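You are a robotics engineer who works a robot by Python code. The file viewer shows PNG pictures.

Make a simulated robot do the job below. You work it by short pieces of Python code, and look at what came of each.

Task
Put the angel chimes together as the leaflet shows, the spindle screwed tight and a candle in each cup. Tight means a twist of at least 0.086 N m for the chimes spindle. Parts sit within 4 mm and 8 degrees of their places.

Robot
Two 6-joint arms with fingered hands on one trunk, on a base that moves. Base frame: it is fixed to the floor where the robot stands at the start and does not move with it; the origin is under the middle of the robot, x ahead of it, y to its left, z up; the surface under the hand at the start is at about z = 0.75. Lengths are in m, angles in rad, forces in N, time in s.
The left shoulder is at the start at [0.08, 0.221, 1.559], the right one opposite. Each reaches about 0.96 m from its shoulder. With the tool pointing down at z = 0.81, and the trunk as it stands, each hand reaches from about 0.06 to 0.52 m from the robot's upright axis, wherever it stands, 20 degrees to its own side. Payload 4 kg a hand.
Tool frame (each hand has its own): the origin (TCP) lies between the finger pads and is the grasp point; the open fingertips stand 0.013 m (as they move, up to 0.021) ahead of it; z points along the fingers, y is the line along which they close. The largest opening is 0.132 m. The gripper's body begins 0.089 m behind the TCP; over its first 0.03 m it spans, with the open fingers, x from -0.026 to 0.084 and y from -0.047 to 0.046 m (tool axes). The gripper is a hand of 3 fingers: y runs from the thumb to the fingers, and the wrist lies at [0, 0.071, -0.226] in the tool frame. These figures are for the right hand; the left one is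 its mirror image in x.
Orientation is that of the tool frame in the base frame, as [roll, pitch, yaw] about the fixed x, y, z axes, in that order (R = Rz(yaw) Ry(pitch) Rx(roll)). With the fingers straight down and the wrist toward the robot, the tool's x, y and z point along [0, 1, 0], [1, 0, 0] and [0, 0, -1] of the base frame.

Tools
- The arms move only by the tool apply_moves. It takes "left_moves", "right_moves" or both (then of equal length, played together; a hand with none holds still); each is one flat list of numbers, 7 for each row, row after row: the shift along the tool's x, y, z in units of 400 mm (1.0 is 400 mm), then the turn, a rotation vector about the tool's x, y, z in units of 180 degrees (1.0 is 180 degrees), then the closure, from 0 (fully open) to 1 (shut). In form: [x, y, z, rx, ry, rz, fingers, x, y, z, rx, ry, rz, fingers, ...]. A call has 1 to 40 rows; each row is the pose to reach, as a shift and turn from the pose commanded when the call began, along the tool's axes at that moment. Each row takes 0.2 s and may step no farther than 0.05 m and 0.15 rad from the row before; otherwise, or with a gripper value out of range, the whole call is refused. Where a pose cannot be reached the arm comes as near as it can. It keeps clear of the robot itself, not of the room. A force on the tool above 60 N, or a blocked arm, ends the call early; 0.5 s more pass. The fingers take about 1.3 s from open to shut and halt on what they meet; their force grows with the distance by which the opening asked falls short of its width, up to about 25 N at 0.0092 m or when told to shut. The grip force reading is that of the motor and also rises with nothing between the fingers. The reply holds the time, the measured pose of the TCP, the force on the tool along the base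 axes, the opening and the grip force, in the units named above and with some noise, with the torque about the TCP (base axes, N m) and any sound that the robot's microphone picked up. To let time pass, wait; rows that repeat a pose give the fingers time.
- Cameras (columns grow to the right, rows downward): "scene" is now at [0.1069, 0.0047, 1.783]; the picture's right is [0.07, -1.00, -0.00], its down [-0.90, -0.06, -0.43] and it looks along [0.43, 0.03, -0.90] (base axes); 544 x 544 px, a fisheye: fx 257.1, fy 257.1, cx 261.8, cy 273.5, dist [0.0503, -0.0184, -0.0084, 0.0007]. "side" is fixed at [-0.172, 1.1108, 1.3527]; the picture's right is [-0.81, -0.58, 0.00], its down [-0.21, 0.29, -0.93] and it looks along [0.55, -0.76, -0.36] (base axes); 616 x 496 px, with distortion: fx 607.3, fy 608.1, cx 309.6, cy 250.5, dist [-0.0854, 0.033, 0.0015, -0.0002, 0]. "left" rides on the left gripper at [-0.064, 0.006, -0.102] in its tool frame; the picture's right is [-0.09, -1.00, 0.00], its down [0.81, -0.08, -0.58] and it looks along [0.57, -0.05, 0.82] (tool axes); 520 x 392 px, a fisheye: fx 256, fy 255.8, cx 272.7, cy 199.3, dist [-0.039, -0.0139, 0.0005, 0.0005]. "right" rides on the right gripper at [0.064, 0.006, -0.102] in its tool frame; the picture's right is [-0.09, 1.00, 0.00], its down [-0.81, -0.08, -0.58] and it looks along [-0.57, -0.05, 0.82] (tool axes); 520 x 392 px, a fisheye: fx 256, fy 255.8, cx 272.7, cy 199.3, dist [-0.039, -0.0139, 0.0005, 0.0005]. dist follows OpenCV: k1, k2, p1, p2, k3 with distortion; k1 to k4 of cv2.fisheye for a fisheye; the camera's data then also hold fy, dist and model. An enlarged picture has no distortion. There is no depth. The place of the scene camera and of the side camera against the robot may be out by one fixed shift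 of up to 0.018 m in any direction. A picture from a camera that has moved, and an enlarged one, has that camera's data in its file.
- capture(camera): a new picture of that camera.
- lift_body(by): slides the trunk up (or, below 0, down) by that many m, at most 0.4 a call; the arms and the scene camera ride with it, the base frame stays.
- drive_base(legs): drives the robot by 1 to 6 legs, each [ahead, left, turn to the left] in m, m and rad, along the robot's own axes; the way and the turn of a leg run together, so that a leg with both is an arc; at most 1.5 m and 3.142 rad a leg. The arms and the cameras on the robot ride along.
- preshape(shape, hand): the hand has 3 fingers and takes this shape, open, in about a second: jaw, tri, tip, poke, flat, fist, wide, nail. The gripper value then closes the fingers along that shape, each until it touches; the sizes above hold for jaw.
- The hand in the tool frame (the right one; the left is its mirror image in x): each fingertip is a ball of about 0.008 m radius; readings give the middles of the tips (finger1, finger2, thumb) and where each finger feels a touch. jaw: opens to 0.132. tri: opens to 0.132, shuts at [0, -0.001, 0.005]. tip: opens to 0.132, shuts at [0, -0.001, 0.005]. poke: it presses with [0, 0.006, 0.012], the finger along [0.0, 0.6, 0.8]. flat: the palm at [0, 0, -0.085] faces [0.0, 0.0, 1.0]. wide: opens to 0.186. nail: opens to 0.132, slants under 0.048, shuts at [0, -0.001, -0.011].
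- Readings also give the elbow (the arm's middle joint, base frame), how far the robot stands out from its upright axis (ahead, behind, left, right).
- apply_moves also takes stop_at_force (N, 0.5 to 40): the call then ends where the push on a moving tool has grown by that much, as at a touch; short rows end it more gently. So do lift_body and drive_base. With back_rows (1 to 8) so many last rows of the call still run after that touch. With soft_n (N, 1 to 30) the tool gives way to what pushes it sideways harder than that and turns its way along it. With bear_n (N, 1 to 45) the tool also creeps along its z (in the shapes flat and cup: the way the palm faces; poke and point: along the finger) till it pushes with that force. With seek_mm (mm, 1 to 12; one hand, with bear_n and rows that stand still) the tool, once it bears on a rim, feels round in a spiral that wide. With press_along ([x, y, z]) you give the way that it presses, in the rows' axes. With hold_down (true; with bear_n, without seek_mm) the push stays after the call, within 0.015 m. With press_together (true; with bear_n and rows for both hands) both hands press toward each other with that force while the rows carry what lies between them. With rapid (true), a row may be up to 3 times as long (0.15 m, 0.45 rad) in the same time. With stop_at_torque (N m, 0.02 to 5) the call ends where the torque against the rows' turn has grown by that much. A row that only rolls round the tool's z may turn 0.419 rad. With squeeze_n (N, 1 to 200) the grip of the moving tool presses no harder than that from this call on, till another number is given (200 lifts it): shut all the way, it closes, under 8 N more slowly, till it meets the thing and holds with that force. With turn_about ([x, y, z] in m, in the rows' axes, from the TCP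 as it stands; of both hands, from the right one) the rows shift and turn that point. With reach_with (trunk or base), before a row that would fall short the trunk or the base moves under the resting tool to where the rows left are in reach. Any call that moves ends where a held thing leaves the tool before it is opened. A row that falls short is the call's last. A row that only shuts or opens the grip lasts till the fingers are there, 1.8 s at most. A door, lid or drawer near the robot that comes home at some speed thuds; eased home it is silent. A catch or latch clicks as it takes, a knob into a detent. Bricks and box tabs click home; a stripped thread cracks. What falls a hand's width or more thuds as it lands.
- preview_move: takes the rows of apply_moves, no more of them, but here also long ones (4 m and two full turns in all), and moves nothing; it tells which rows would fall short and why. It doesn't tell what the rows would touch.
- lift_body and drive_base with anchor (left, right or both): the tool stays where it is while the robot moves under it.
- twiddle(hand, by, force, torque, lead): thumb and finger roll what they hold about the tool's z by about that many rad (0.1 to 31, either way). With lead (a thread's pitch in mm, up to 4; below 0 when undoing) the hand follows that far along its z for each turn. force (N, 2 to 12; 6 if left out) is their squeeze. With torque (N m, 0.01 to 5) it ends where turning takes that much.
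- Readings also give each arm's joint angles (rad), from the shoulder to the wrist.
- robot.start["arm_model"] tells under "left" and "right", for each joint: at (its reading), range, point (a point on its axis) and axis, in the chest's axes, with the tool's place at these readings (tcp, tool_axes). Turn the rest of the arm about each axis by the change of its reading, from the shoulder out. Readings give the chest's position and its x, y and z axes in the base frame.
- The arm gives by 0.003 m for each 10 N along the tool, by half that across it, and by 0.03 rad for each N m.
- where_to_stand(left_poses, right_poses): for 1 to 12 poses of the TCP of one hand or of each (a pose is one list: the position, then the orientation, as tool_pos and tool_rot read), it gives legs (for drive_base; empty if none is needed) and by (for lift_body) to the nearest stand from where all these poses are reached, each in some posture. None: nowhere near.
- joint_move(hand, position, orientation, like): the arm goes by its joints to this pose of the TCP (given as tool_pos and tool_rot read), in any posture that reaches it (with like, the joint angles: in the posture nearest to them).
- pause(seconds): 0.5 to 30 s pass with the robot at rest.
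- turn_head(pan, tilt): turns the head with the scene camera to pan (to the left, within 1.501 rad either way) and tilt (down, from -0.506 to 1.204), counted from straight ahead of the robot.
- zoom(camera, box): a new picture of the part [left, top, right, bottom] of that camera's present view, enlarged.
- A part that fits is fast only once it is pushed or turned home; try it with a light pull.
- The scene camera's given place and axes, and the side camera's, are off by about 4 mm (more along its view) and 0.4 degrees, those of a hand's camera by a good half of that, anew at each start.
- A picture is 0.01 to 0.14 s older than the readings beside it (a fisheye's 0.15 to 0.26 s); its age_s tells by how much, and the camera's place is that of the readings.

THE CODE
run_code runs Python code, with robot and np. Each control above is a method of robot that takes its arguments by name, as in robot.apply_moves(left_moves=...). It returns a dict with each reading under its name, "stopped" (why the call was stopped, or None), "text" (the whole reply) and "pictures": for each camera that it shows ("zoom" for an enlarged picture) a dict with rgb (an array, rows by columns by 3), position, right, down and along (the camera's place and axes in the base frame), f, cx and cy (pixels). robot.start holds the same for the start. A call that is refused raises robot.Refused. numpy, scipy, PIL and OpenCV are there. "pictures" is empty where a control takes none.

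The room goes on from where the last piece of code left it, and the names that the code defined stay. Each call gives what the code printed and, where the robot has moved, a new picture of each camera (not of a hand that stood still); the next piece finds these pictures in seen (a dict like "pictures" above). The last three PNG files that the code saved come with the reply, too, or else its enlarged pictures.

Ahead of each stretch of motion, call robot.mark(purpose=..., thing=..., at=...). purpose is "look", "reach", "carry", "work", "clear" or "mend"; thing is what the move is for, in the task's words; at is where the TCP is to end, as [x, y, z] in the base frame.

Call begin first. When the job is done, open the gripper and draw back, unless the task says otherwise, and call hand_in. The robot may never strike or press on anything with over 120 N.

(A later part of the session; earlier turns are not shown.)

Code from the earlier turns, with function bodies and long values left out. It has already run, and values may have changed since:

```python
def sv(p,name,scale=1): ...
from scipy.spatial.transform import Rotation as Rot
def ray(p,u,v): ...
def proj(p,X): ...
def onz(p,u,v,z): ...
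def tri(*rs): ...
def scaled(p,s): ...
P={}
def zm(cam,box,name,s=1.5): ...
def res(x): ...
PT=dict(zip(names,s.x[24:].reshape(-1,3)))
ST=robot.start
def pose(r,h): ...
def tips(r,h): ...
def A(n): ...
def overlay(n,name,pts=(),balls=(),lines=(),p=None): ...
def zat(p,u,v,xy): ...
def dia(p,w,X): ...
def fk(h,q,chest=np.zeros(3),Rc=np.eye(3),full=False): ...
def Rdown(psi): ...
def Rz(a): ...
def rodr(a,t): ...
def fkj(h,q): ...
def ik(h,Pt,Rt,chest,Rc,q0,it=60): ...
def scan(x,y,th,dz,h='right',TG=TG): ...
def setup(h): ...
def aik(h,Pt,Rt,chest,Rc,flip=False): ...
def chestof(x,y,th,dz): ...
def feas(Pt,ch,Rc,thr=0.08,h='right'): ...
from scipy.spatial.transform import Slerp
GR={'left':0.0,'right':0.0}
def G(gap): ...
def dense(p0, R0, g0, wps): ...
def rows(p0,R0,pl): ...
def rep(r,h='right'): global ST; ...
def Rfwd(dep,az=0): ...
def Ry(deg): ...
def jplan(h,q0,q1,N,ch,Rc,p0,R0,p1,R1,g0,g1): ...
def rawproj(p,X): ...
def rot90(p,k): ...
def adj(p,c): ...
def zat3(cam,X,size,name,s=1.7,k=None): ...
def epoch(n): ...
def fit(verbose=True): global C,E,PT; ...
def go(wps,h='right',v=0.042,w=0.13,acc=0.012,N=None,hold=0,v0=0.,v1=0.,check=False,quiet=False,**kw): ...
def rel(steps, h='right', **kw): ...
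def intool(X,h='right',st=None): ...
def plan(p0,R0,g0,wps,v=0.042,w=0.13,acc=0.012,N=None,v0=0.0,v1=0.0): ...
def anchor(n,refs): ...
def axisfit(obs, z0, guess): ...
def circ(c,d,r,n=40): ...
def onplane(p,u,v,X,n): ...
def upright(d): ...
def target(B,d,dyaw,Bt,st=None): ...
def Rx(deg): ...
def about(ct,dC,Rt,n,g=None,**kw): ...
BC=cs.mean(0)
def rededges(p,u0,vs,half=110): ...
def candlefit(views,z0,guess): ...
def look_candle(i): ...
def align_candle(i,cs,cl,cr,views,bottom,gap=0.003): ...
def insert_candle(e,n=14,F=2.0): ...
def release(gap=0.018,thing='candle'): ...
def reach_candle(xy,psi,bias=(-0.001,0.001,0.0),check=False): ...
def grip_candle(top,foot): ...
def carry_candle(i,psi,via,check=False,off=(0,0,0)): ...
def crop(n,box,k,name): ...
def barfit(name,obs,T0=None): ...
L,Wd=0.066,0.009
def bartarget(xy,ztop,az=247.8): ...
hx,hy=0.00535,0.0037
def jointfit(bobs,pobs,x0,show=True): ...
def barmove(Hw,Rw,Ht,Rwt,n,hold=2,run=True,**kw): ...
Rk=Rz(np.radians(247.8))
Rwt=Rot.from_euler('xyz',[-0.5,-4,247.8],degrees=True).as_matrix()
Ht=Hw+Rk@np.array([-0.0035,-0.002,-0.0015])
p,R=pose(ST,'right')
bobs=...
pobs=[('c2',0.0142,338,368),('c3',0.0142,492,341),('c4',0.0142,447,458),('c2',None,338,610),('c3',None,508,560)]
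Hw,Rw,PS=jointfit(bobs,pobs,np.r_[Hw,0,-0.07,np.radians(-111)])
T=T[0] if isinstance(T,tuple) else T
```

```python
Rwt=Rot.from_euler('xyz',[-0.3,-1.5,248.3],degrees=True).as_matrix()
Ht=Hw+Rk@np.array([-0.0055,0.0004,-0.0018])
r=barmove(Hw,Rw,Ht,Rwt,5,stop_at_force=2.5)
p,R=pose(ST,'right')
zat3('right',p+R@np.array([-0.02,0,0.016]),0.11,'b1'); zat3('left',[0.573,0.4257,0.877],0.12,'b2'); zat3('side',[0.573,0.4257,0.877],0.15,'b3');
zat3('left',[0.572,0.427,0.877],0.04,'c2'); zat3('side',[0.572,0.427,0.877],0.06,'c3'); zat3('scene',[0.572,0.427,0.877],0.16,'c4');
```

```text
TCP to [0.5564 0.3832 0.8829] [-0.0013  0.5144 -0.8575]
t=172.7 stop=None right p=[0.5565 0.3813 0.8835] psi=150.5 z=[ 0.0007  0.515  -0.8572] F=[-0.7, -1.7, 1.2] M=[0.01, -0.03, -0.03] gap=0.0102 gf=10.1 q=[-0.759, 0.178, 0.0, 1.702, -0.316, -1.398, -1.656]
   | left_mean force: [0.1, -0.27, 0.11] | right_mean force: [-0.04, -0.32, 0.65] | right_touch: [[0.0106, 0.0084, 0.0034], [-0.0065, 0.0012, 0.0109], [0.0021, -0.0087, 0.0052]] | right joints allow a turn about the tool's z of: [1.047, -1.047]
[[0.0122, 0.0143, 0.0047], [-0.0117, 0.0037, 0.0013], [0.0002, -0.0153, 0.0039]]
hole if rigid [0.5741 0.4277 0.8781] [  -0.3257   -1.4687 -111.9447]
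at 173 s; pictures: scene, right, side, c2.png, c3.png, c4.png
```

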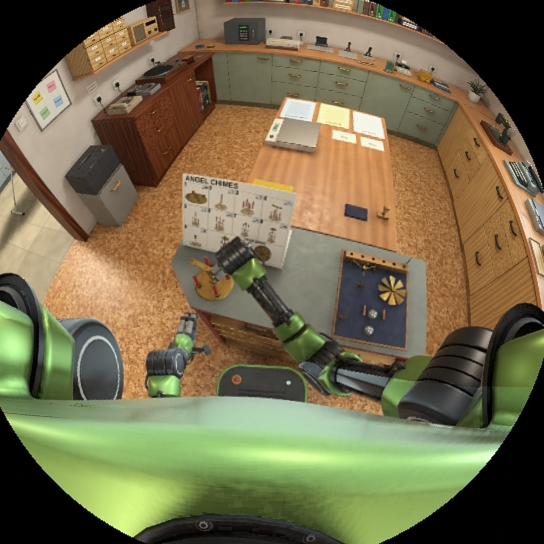

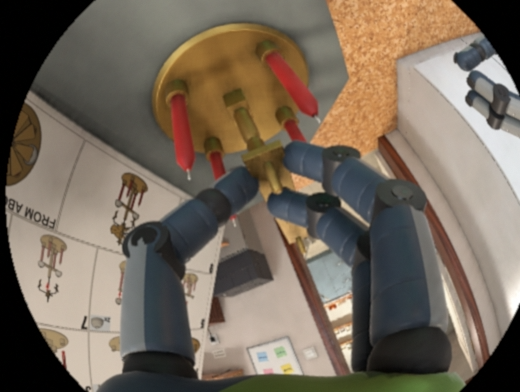

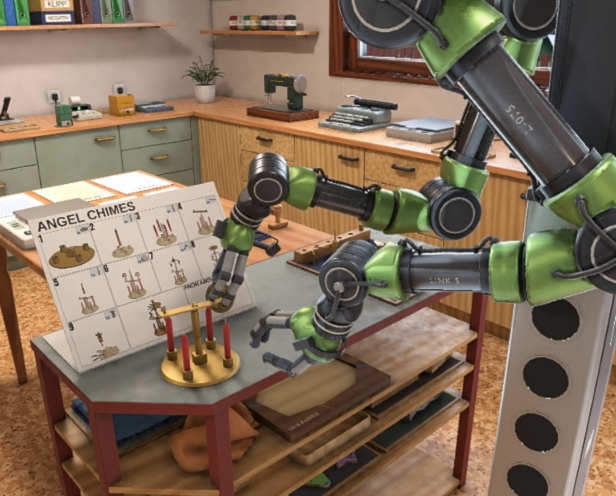

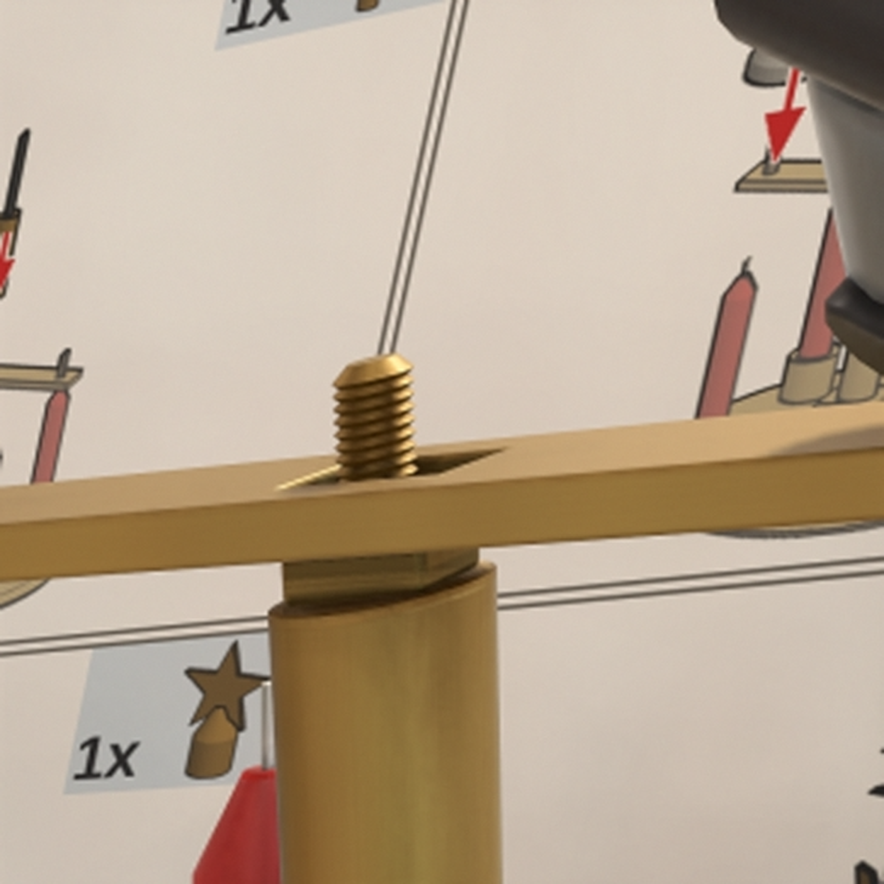

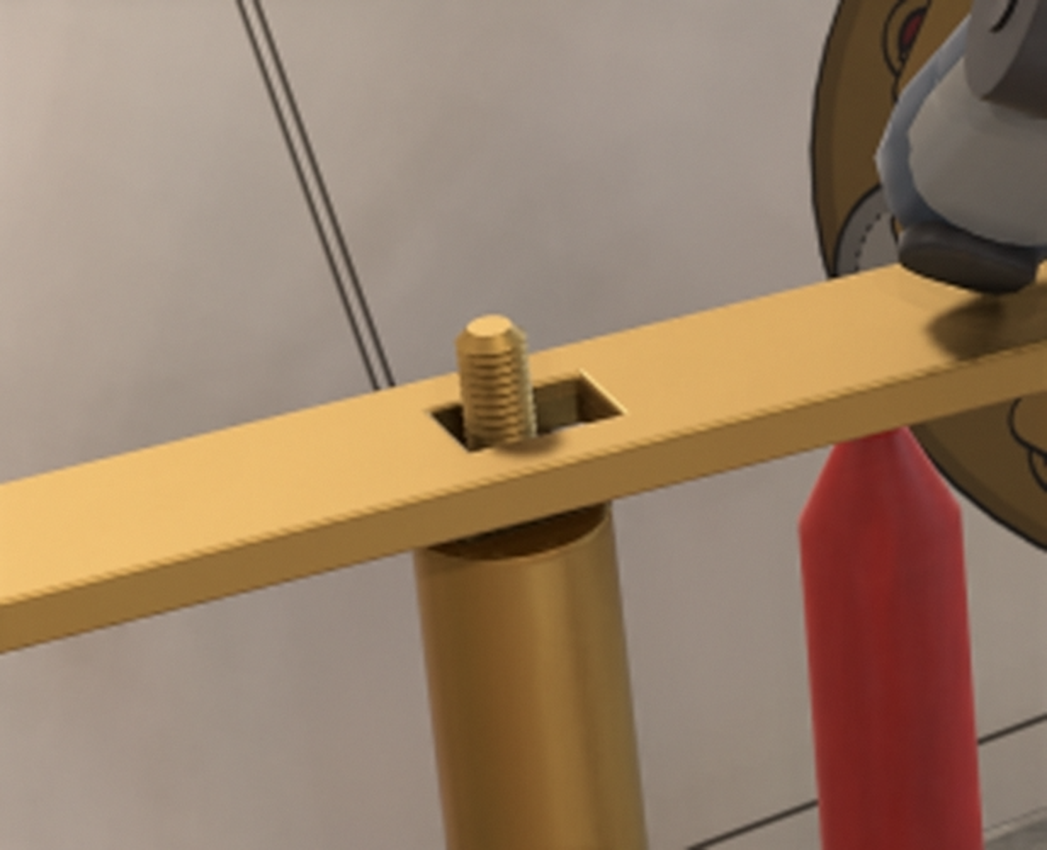

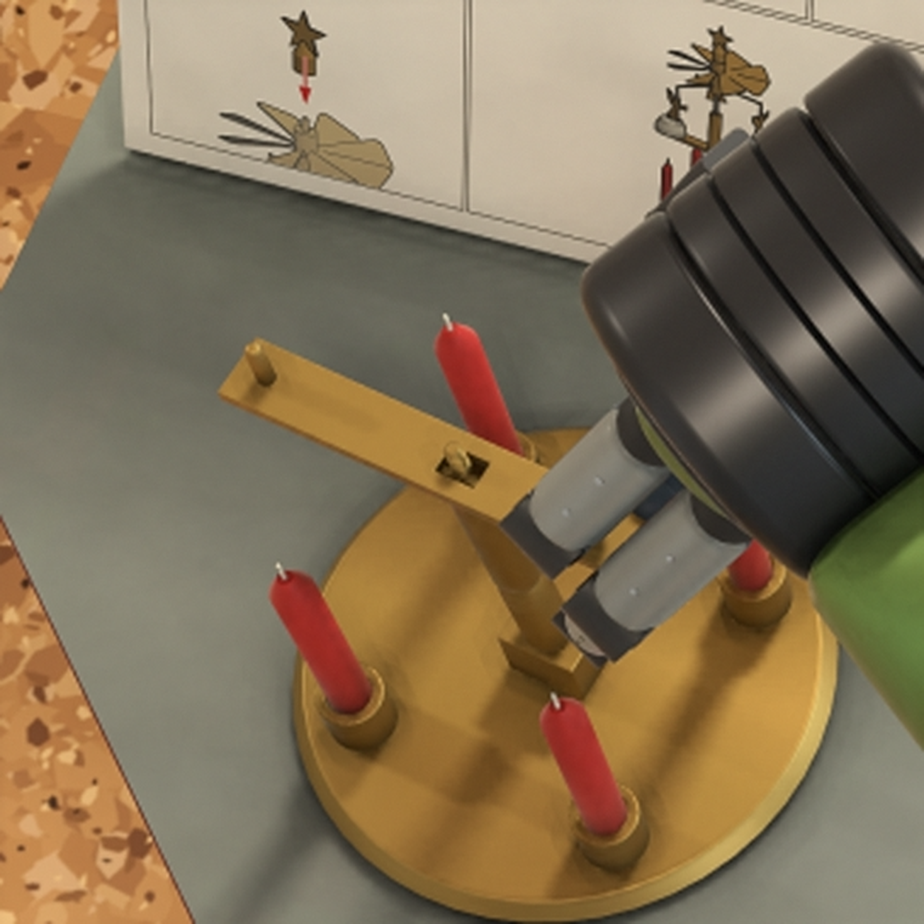

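```python
bobs=[o for o in bobs if o[0]=='b1']+[
 ('c3',(-hx,hy,0),426,411),('c3',(hx,hy,0),582,370),('c3',(hx,-hy,0),628,413),('c3',(-hx,-hy,0),470,455),
 ('c2',(-hx,-hy,0),277,488),('c2',(hx,hy,0),507,448),
 ('c4',(-L,-Wd,0),218,392),('c4',(-0.056,0,0.015),251,347),('c4',(-hx,-hy,0),436,471),('c4',(hx,-hy,0),472,489),('c4',(hx,hy,0),491,465)]
pobs=[('c2',0.0142,376,358),('c3',0.0142,490,325),('c4',0.0142,452,452),('c2',None,382,600),('c3',None,511,540)]
Hw,Rw,PS=jointfit(bobs,pobs,np.r_[Hw,0,-0.03,np.radians(-111)])
T=tri(ray(A('c2'),376,358),ray(A('c3'),490,325))[0]
print('stud top from base centre, key axes',Rk.T@(np.array(T)-np.r_[BC[:2],0.884]))
# key corners: left cam near corner, far-end corner
pc=A('c2'); 
for az in (244,246,248,250,252):
    Rk_=Rz(np.radians(az)); c0=onz(pc,382,590,0.871)
    base=np.r_[T[:2],0.871]; us=[proj(pc,base+Rk_@np.array([sx*0.005,sy*0.0033,0]))[0] for sx,sy in((-1,-1),(1,-1),(1,1))]
    print(az,np.round(us),round((us[1]-us[0])/(us[2]-us[0]),3))
print((426-283)/(480-283))
```

```text
rms 0.25 max 0.81 hole [0.5756 0.43   0.877 ] rpy [  -0.2901   -0.7437 -112.4031] post shoulder [0.5767 0.4312 0.8695] offs [-0.0061 -0.0027  0.001  -0.0059 -0.0012  0.0026 -0.0096 -0.0045  0.0105]
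key top in bar frame [-0.0016  0.0006 -0.0044]
stud top from base centre, key axes [-0.0047 -0.003   0.0009]
244 [280. 412. 476.] 0.673
246 [279. 415. 476.] 0.69
248 [279. 418. 476.] 0.707
250 [280. 422. 476.] 0.724
252 [280. 425. 475.] 0.741
0.7258883248730964
at 173 s; pictures: none, as the robot has not moved
```

```python
Rwt=Rot.from_euler('xyz',[-0.3,-0.7,249.0],degrees=True).as_matrix()
Ht=Hw+Rk@np.array([-0.0022,0.0003,-0.0015])
r=barmove(Hw,Rw,Ht,Rwt,3,stop_at_force=2.5)
zat3('left',[0.572,0.427,0.877],0.04,'c2'); zat3('side',[0.572,0.427,0.877],0.06,'c3'); zat3('scene',[0.572,0.427,0.877],0.10,'c4');
```

```text
TCP to [0.5588 0.3828 0.882 ] [-0.0118  0.5155 -0.8568]
t=173.9 stop=None right p=[0.5591 0.3834 0.8809] psi=151.9 z=[-0.015   0.5125 -0.8585] F=[-0.4, -1.3, 0.0] M=[-0.05, 0.02, -0.02] gap=0.0105 gf=10.0 q=[-0.752, 0.187, 0.0, 1.688, -0.3, -1.382, -1.684]
   | left_mean force: [0.38, 0.09, -0.42] | right_mean force: [-0.31, -0.83, -0.51] | right_touch: [[0.0102, 0.0077, 0.004], -, [0.0022, -0.0094, 0.0046]] | right joints allow a turn about the tool's z of: [1.047, -1.047]
[[0.0122, 0.0143, 0.0047], [-0.0117, 0.0037, 0.0013], [0.0002, -0.0153, 0.0039]]
hole if rigid [0.5769 0.4326 0.8742] [  -0.4      -0.9514 -110.9445]
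at 174 s; pictures: scene, side, c2.png, c3.png, c4.png
```

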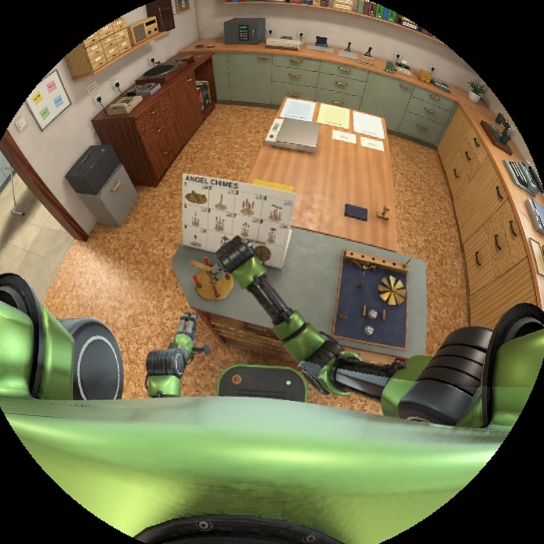

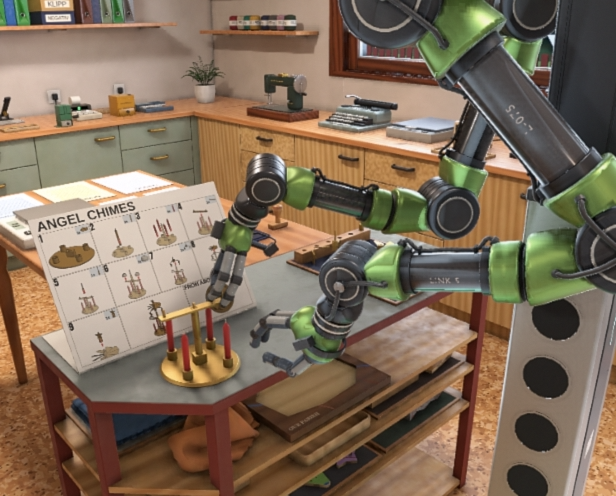

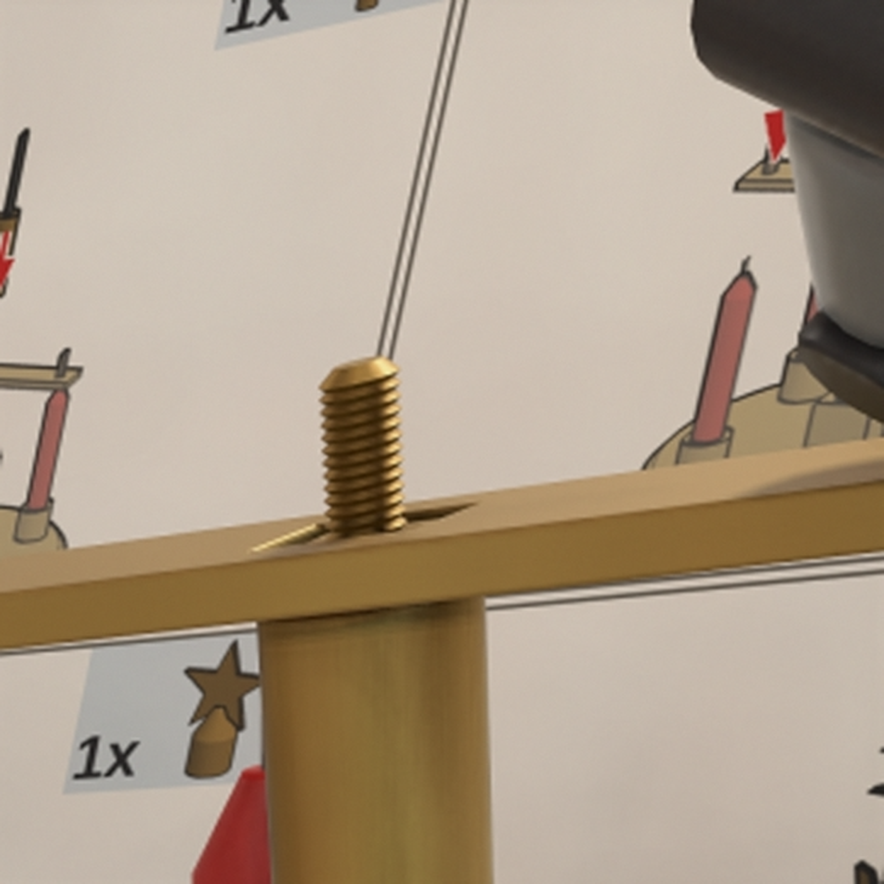

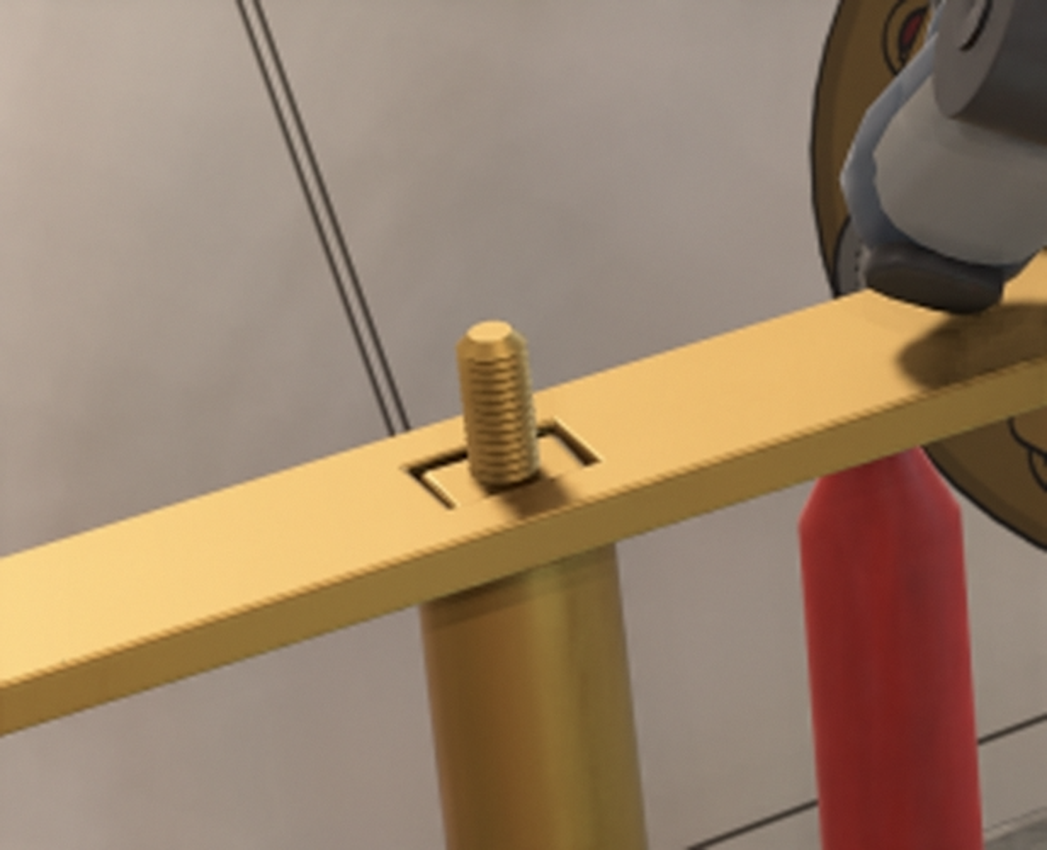

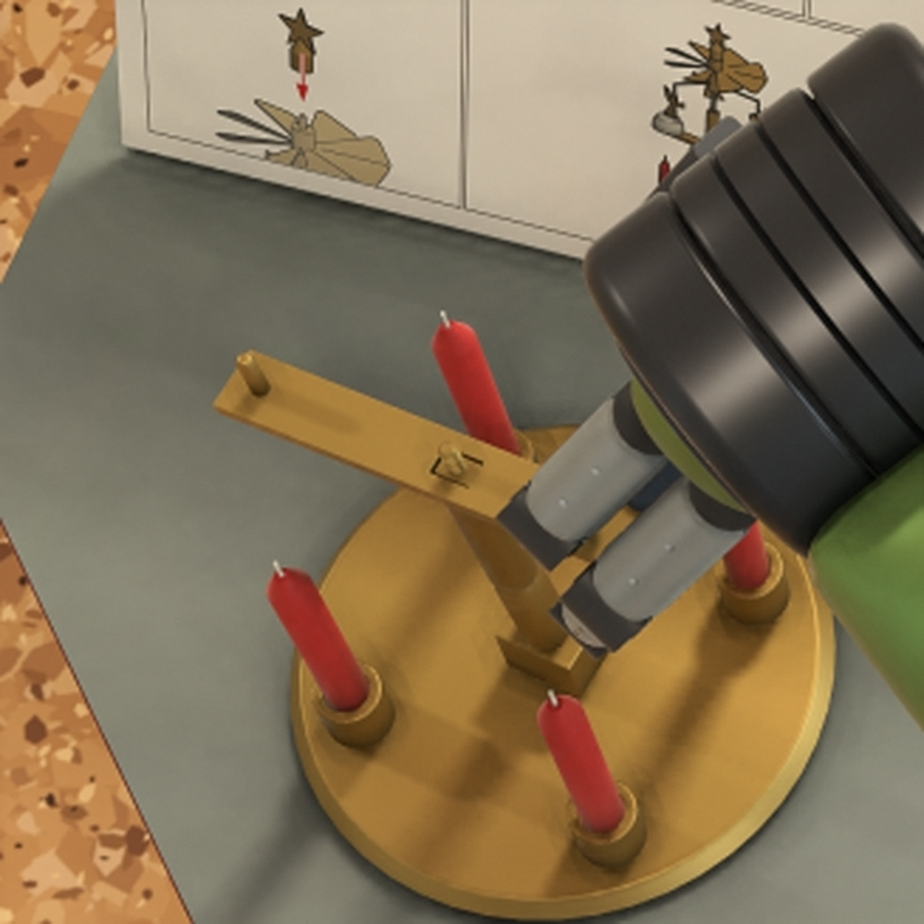

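```python
ok=release(0.034,'bell bar'); print(ok, ST['right_fingertips'])
print(PT)
p0,R0=pose(ST,'right')
sp=np.array([0.6796,-0.3316,0.8598]); Rs=Rdown(110)
ph=np.r_[sp[:2],0.826]+np.array([0,0.001,0])-Rs@np.array([0,0.003,0])
g=G(0.04)
wps=[(p0+[0,-0.004,0.045],R0,G(0.034),0.02),(np.array([0.55,0.2,0.95]),Rdown(145),g,0.08),(np.array([0.64,-0.2,0.93]),Rs,g,0.06),(ph+[0,0,0.075],Rs,g,0.025),(ph,Rs,g)]
go(wps,v0=(0.02,0.012),v1=(0.04,0.015),hold=2,check=True);
zat3('left',[0.573,0.4257,0.877],0.15,'b2');
```

```text
t=175.1 stop=None right p=[0.5592 0.3839 0.8808] psi=151.9 z=[-0.015   0.5125 -0.8585] F=[0.1, -0.4, -0.1] M=[0.01, 0.02, -0.03] gap=0.0333 gf=0.0 q=[-0.752, 0.187, 0.0, 1.686, -0.3, -1.382, -1.684]
   | left_mean force: [0.2, 0.02, -0.05] | right_mean force: [-0.14, -0.43, 0.0] | right joints allow a turn about the tool's z of: [1.047, -1.047]
True [[0.012, 0.0254, 0.0049], [-0.0125, 0.023, 0.005], [-0.0005, -0.0264, 0.0038]]
{'spin_tip': array([ 0.6796, -0.3316,  0.8598]), 'stud': array([ 0.6873, -0.2864,  0.8843]), 'wick4': array([ 0.6949, -0.2412,  0.8568]), 'wick3': array([ 0.7023, -0.1956,  0.8568]), 'wick2': array([ 0.7097, -0.1502,  0.8571]), 'wick1': array([ 0.7177, -0.1048,  0.8567]), 'fan': array([ 0.5786, -0.2691,  0.786 ]), 'carr': array([ 0.6021, -0.1268,  0.8496]), 'bellA': array([ 0.4817, -0.1773,  0.7817]), 'bellB': array([ 0.42  , -0.1566,  0.7816]), 'pinA': array([ 0.5005, -0.2609,  0.7788]), 'pinB': array([ 0.388 , -0.242 ,  0.7786]), 'barhole': array([ 0.4442, -0.2518,  0.7639]), 'star': array([ 0.4645, -0.0542,  0.8055]), 'cupL': array([0.6321, 0.4331, 0.7766]), 'cupF': array([0.5383, 0.3691, 0.7768]), 'cupR': array([0.6174, 0.3543, 0.7766]), 'cupN': array([0.5533, 0.4479, 0.7767]), 'slot': array([0.5852, 0.401 , 0.7784])}
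28 rows; margins [0.62, 0.59, 0.54, 0.46, 0.36, 0.28, 0.23, 0.2, 0.21, 0.22, 0.25, 0.28, 0.3, 0.33, 0.36, 0.39, 0.42, 0.46, 0.53, 0.6, 0.6, 0.62, 0.64, 0.66, 0.69, 0.68, 0.68, 0.68]
every row is in reach
at 175 s; pictures: scene, right, side, b2.png
```

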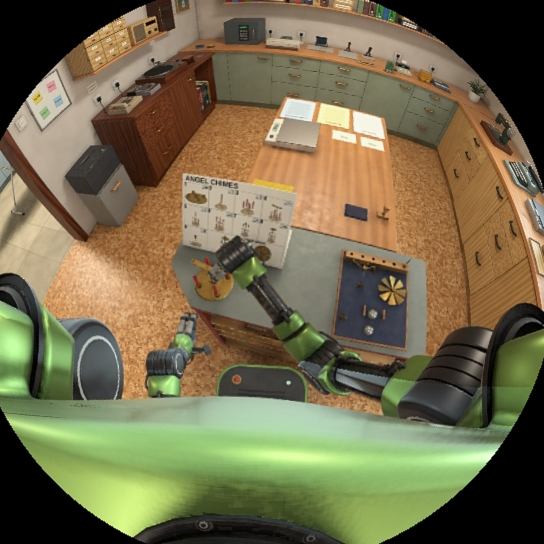

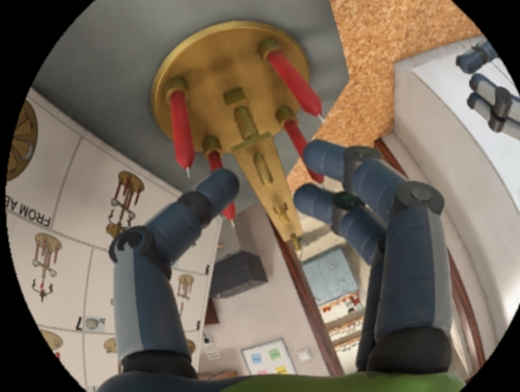

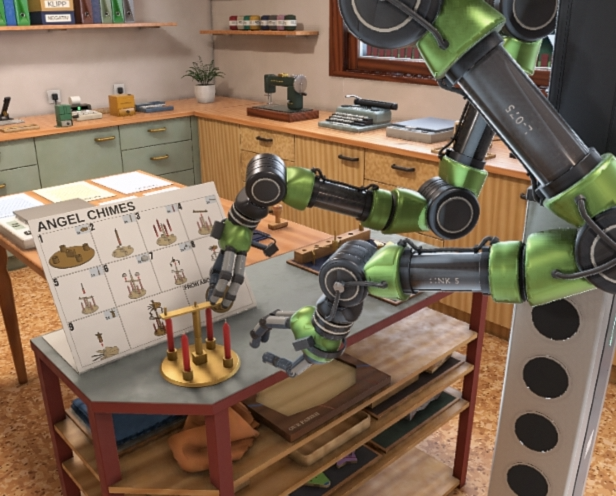

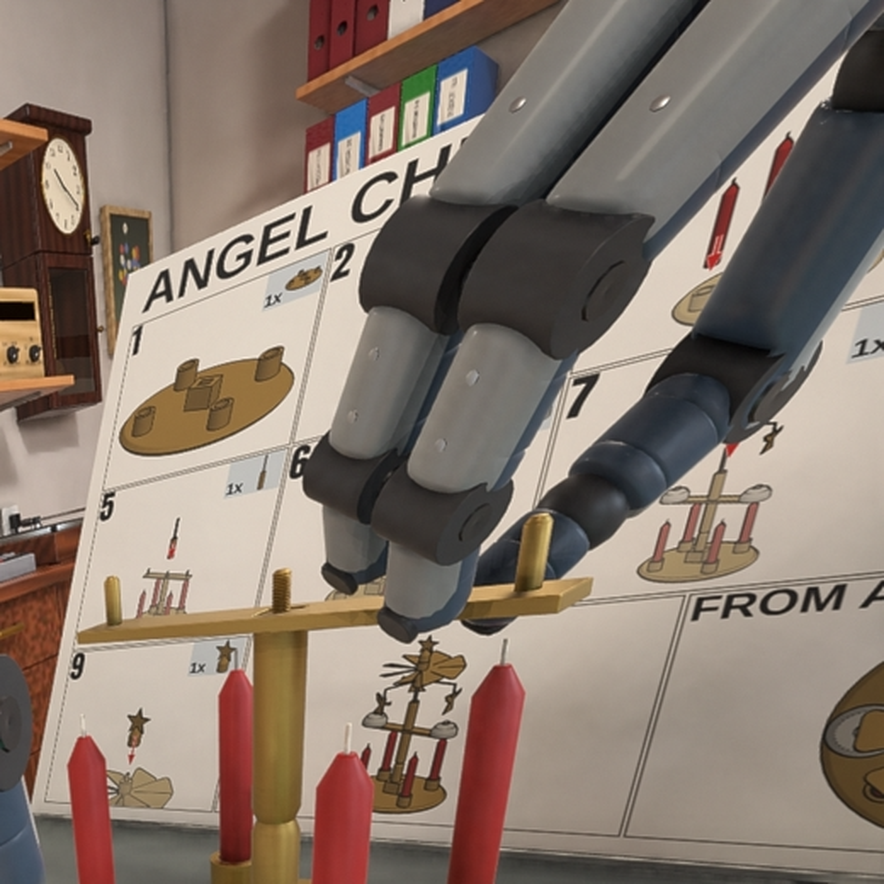

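```python
robot.mark(purpose='reach',thing='spindle',at=[float(ph[0]),float(ph[1]),0.804])
r=go(wps,v0=(0.02,0.012),v1=(0.04,0.015),hold=2)
print(r.get('right_touch'))
zat3('right',[0.6796,-0.3316,0.825],0.13,'s1'); zat3('scene',[0.6796,-0.3316,0.82],0.16,'s2'); zat3('left',[0.573,0.4257,0.86],0.17,'b2');
```

```text
t=181.5 stop=None right p=[ 0.6796 -0.333   0.8257] psi=109.7 z=[ 0.0032  0.0029 -1.    ] F=[0.3, -0.1, -0.5] M=[0.0, 0.02, 0.01] gap=0.0391 gf=0.2 q=[0.506, 0.45, 0.0, 1.18, -0.49, -1.121, -2.314]
   | left_mean force: [0.0, 0.0, -0.26] | right_mean force: [-0.07, -0.13, -0.05] | right joints allow a turn about the tool's z of: [1.396, -0.524]
None
at 181 s; pictures: scene, right, side, s1.png, s2.png, b2.png
```

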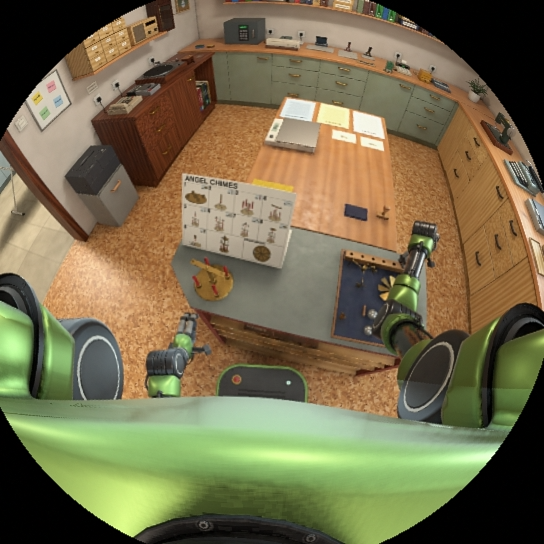

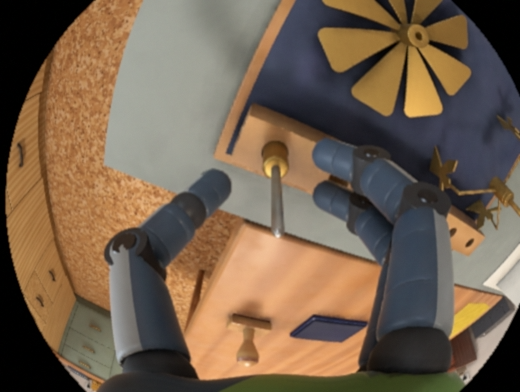

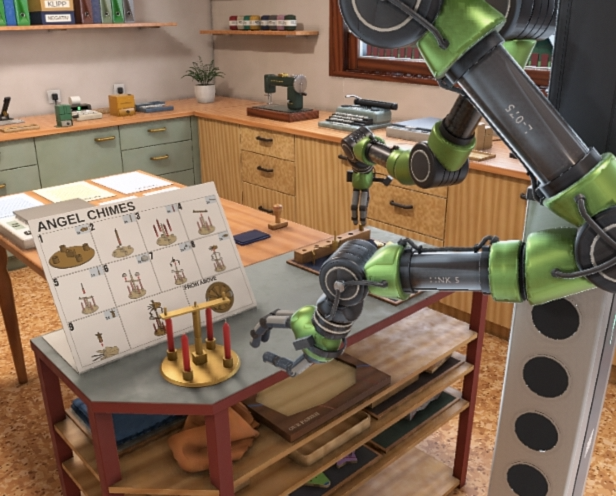

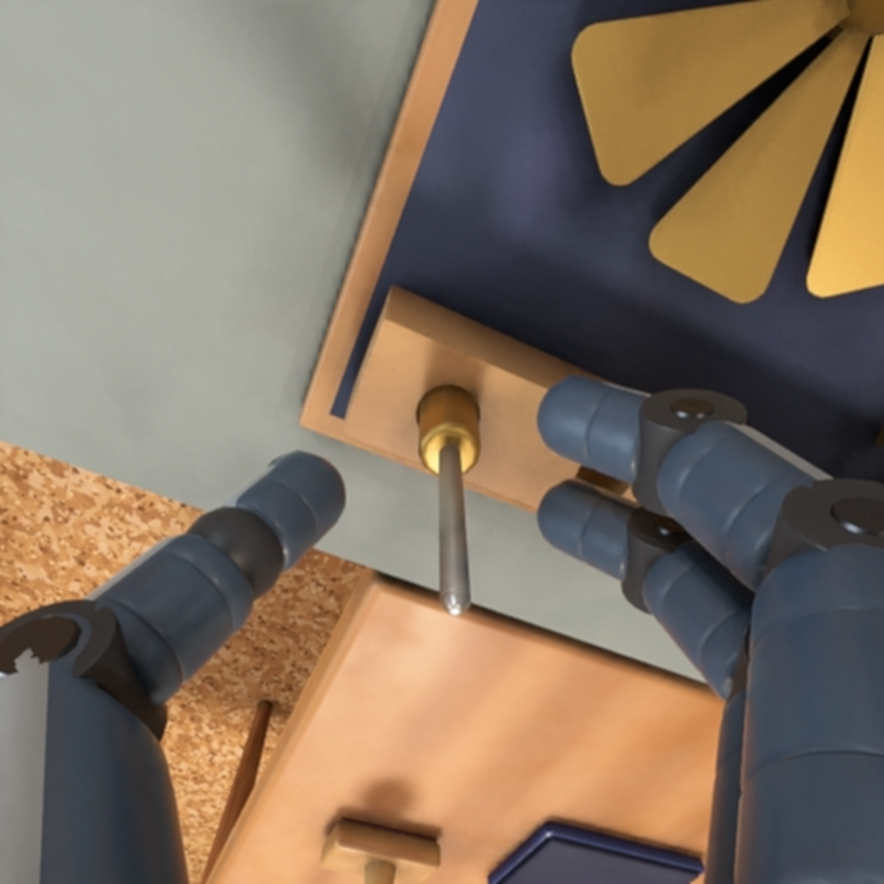

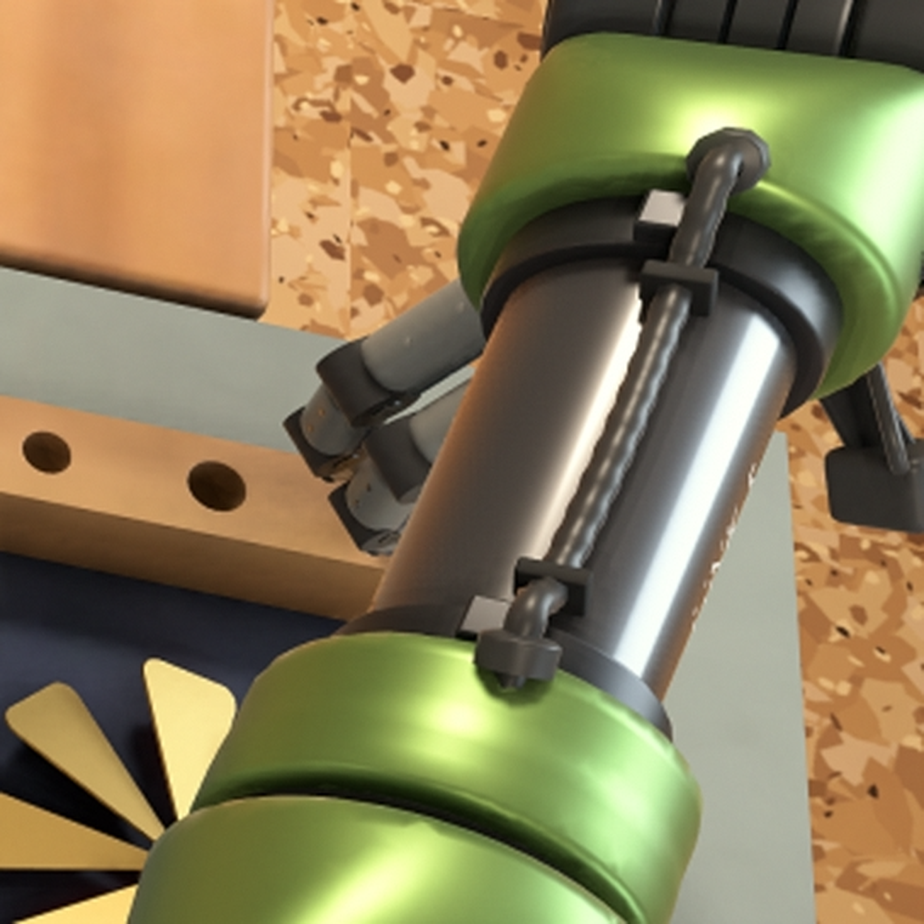

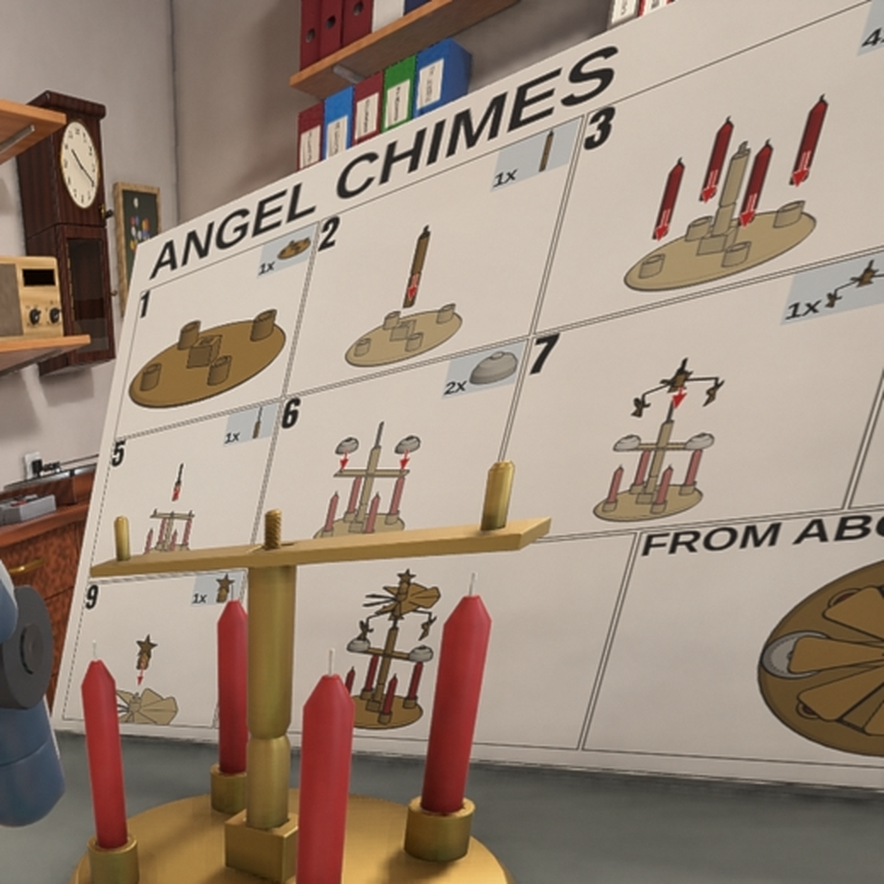

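```python
p=A('s1')
for (u,v,z) in [(450,449,0.807),(450,449,0.810),(456,610,0.857),(456,610,0.8598),(448,413,0.787),(448,413,0.790)]:
    X=onz(p,u,v,z); print(z,X,intool(X))
print(np.linalg.norm(onz(p,419,447,0.807)-onz(p,481,447,0.807)))
zat3('side',[0.573,0.4257,0.877],0.15,'b3'); zat3('scene',[0.573,0.4257,0.86],0.16,'c4');
```

```text
0.807 [ 0.6823 -0.329   0.807 ] [-0.0038  0.0029  0.0187]
0.81 [ 0.6807 -0.3294  0.81  ] [-0.0022  0.003   0.0157]
0.857 [ 0.685 -0.328  0.857] [-0.0069  0.0029 -0.0313]
0.8598 [ 0.6824 -0.3288  0.8598] [-0.0042  0.0031 -0.0341]
0.787 [ 0.6827 -0.3291  0.787 ] [-0.0041  0.0026  0.0387]
0.79 [ 0.6813 -0.3295  0.79  ] [-0.0027  0.0027  0.0357]
0.014206006228303663
at 181 s; pictures: b3.png, c4.png
```

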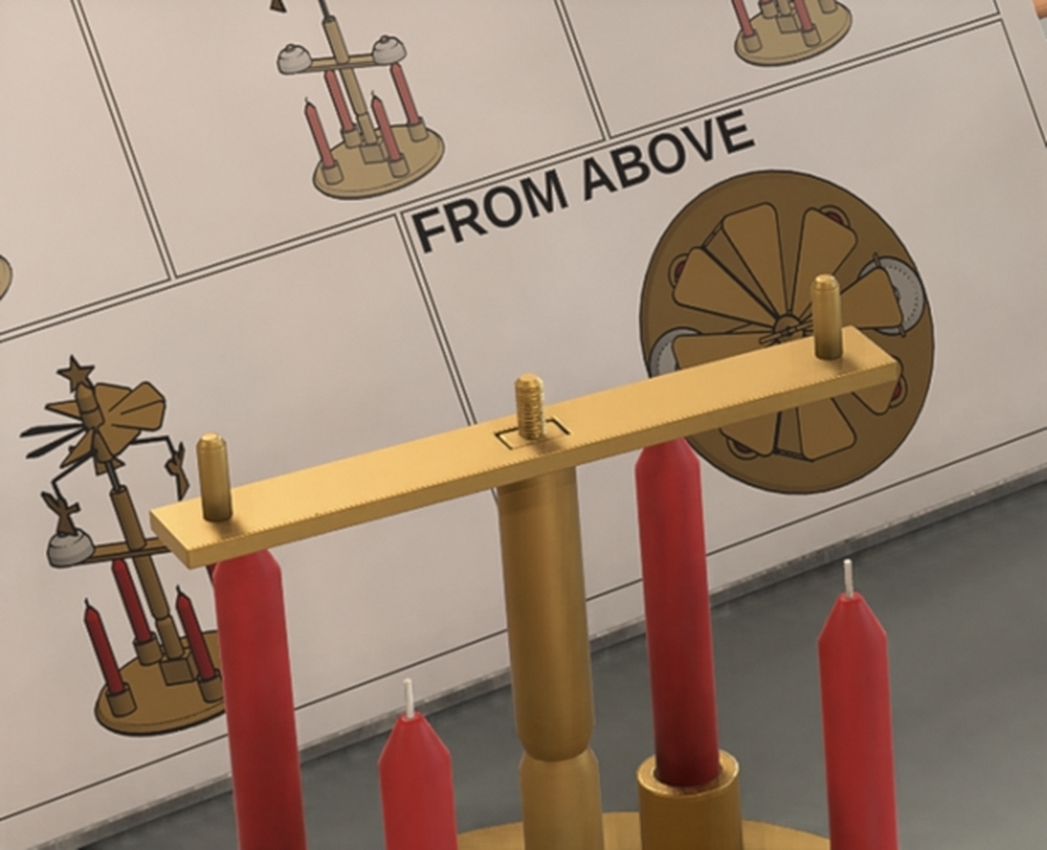

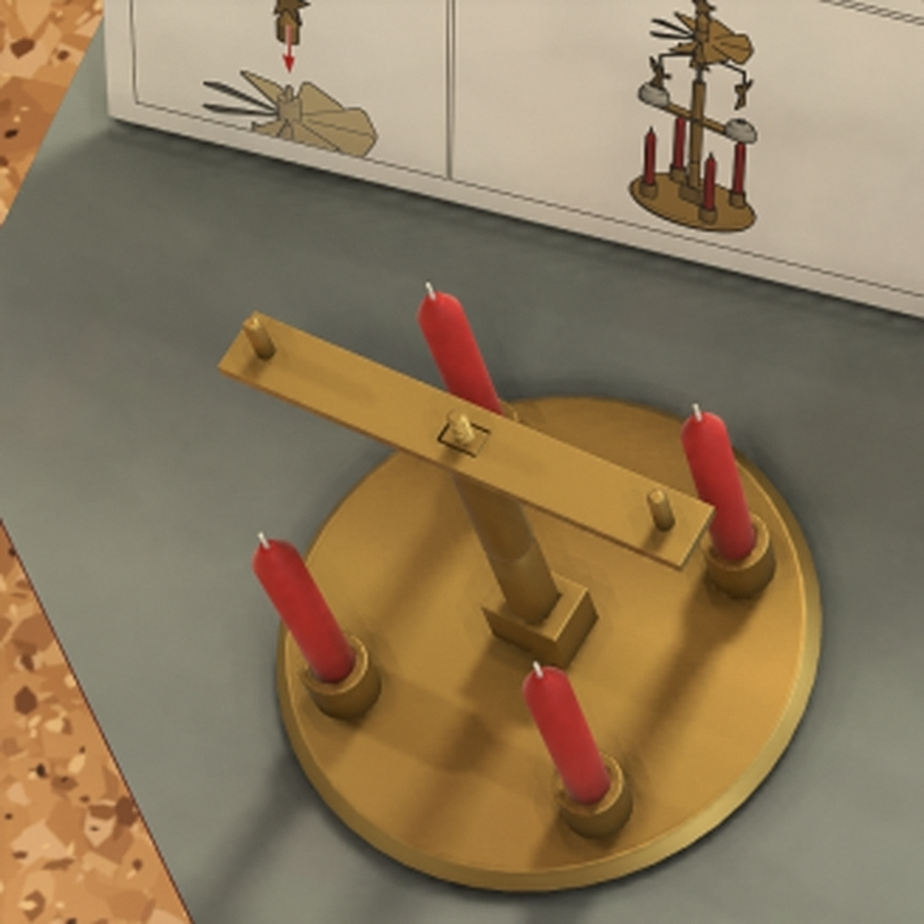

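```python
p0,R0=pose(ST,'right'); SPX=np.array([0.6813,-0.3293])
pg=np.r_[SPX,0.8045]-R0@np.array([0,0.003,0])
r=go([(pg+[0,0,0.008],R0,G(0.03),0.003),(pg,R0,G(0.026))],v=0.008,acc=0.004,hold=2,stop_at_force=3)
print(r.get('right_touch'),r['right_fingertips'])
p=zat3('right',np.r_[SPX,0.81],0.10,'s1')
overlay('s1','s1',lines=[circ(np.r_[SPX,0.809],np.array([0,0,1.]),0.007),[np.r_[SPX,0.79],np.r_[SPX,0.859]]])
```

```text
t=183.2 stop=None right p=[ 0.682  -0.3319  0.8031] psi=109.7 z=[ 0.0007  0.0041 -1.    ] F=[-0.1, 0.4, -0.2] M=[-0.01, 0.01, 0.01] gap=0.0269 gf=0.0 q=[0.501, 0.464, 0.0, 1.094, -0.511, -1.059, -2.271]
   | left_mean force: [-0.49, 0.05, 0.31] | right_mean force: [-0.18, -0.19, -0.09] | right joints allow a turn about the tool's z of: [1.222, -0.524]
None [[0.0116, 0.0212, 0.006], [-0.012, 0.0209, 0.0051], [0.0, -0.0219, 0.0041]]
at 183 s; pictures: scene, right, side, s1.png
```

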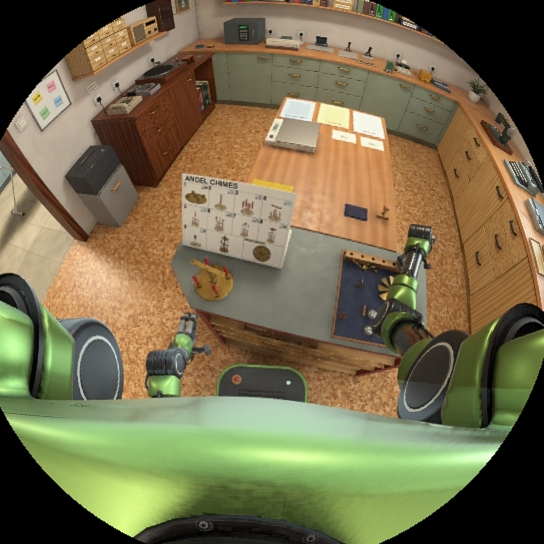

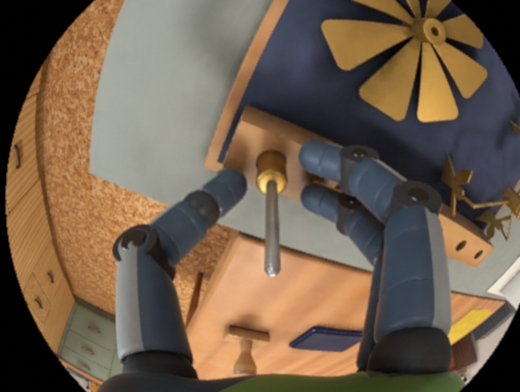

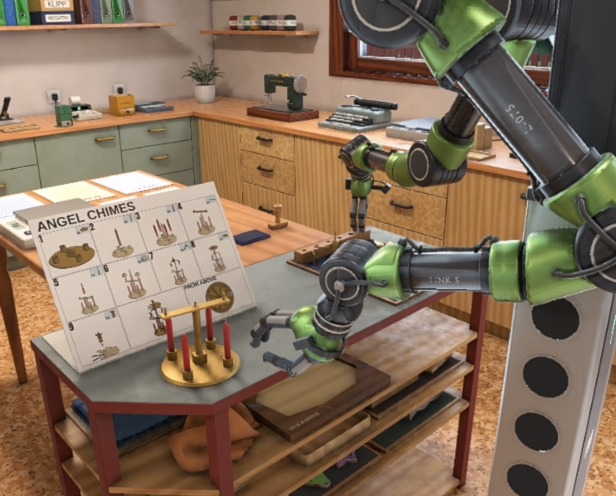

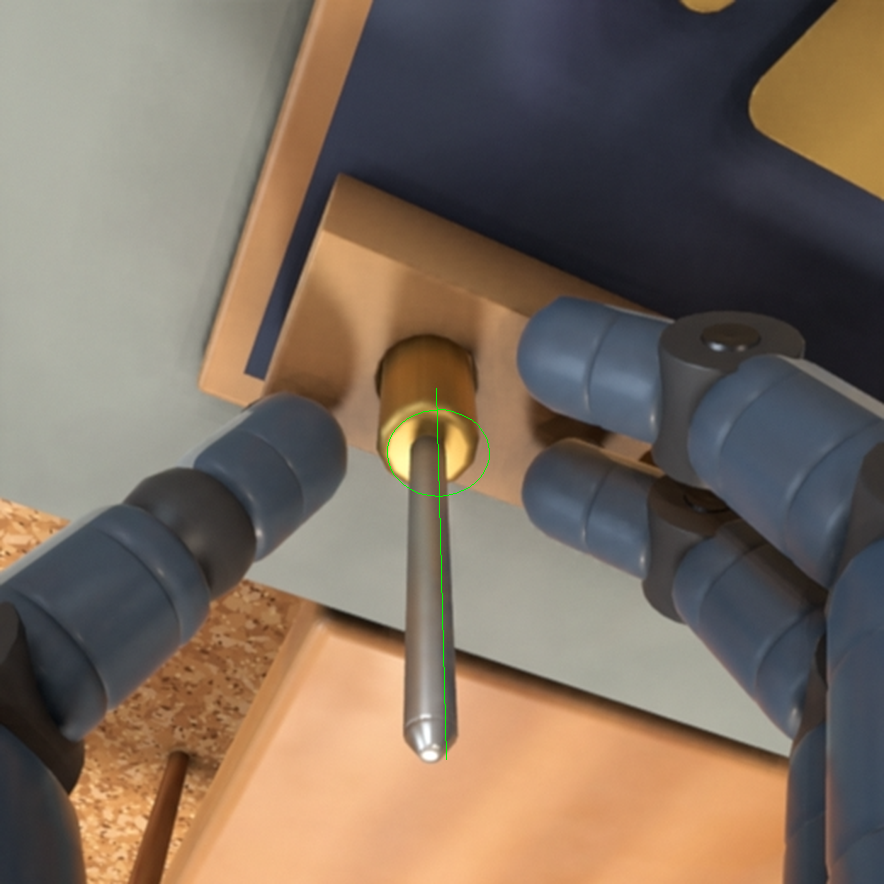

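```python
r=rel([(0,0,0,0,G(0.002))],squeeze_n=5)
print(r.get('right_touch'),r['right_fingertips'])
p=zat3('right',np.r_[SPX,0.81],0.10,'s1')
```

```text
t=184.7 stop=None right p=[ 0.6821 -0.3315  0.8032] psi=109.7 z=[ 0.0007  0.0041 -1.    ] F=[-0.5, 0.2, -0.8] M=[-0.04, 0.0, 0.03] gap=0.0066 gf=4.2 q=[0.499, 0.463, 0.0, 1.096, -0.511, -1.059, -2.271]
   | left_mean force: [-0.02, -0.06, 0.0] | right_mean force: [0.16, -0.28, 0.36] | right_touch: [[0.0075, 0.0062, 0.005], -, [0.0016, -0.006, 0.004]] | right joints allow a turn about the tool's z of: [1.222, -0.524]
[[0.0075, 0.0062, 0.005], None, [0.0016, -0.006, 0.004]] [[0.0123, 0.0125, 0.0051], [-0.0118, 0.0059, 0.0056], [0.0, -0.0134, 0.0031]]
at 185 s; pictures: scene, right, side, s1.png
```

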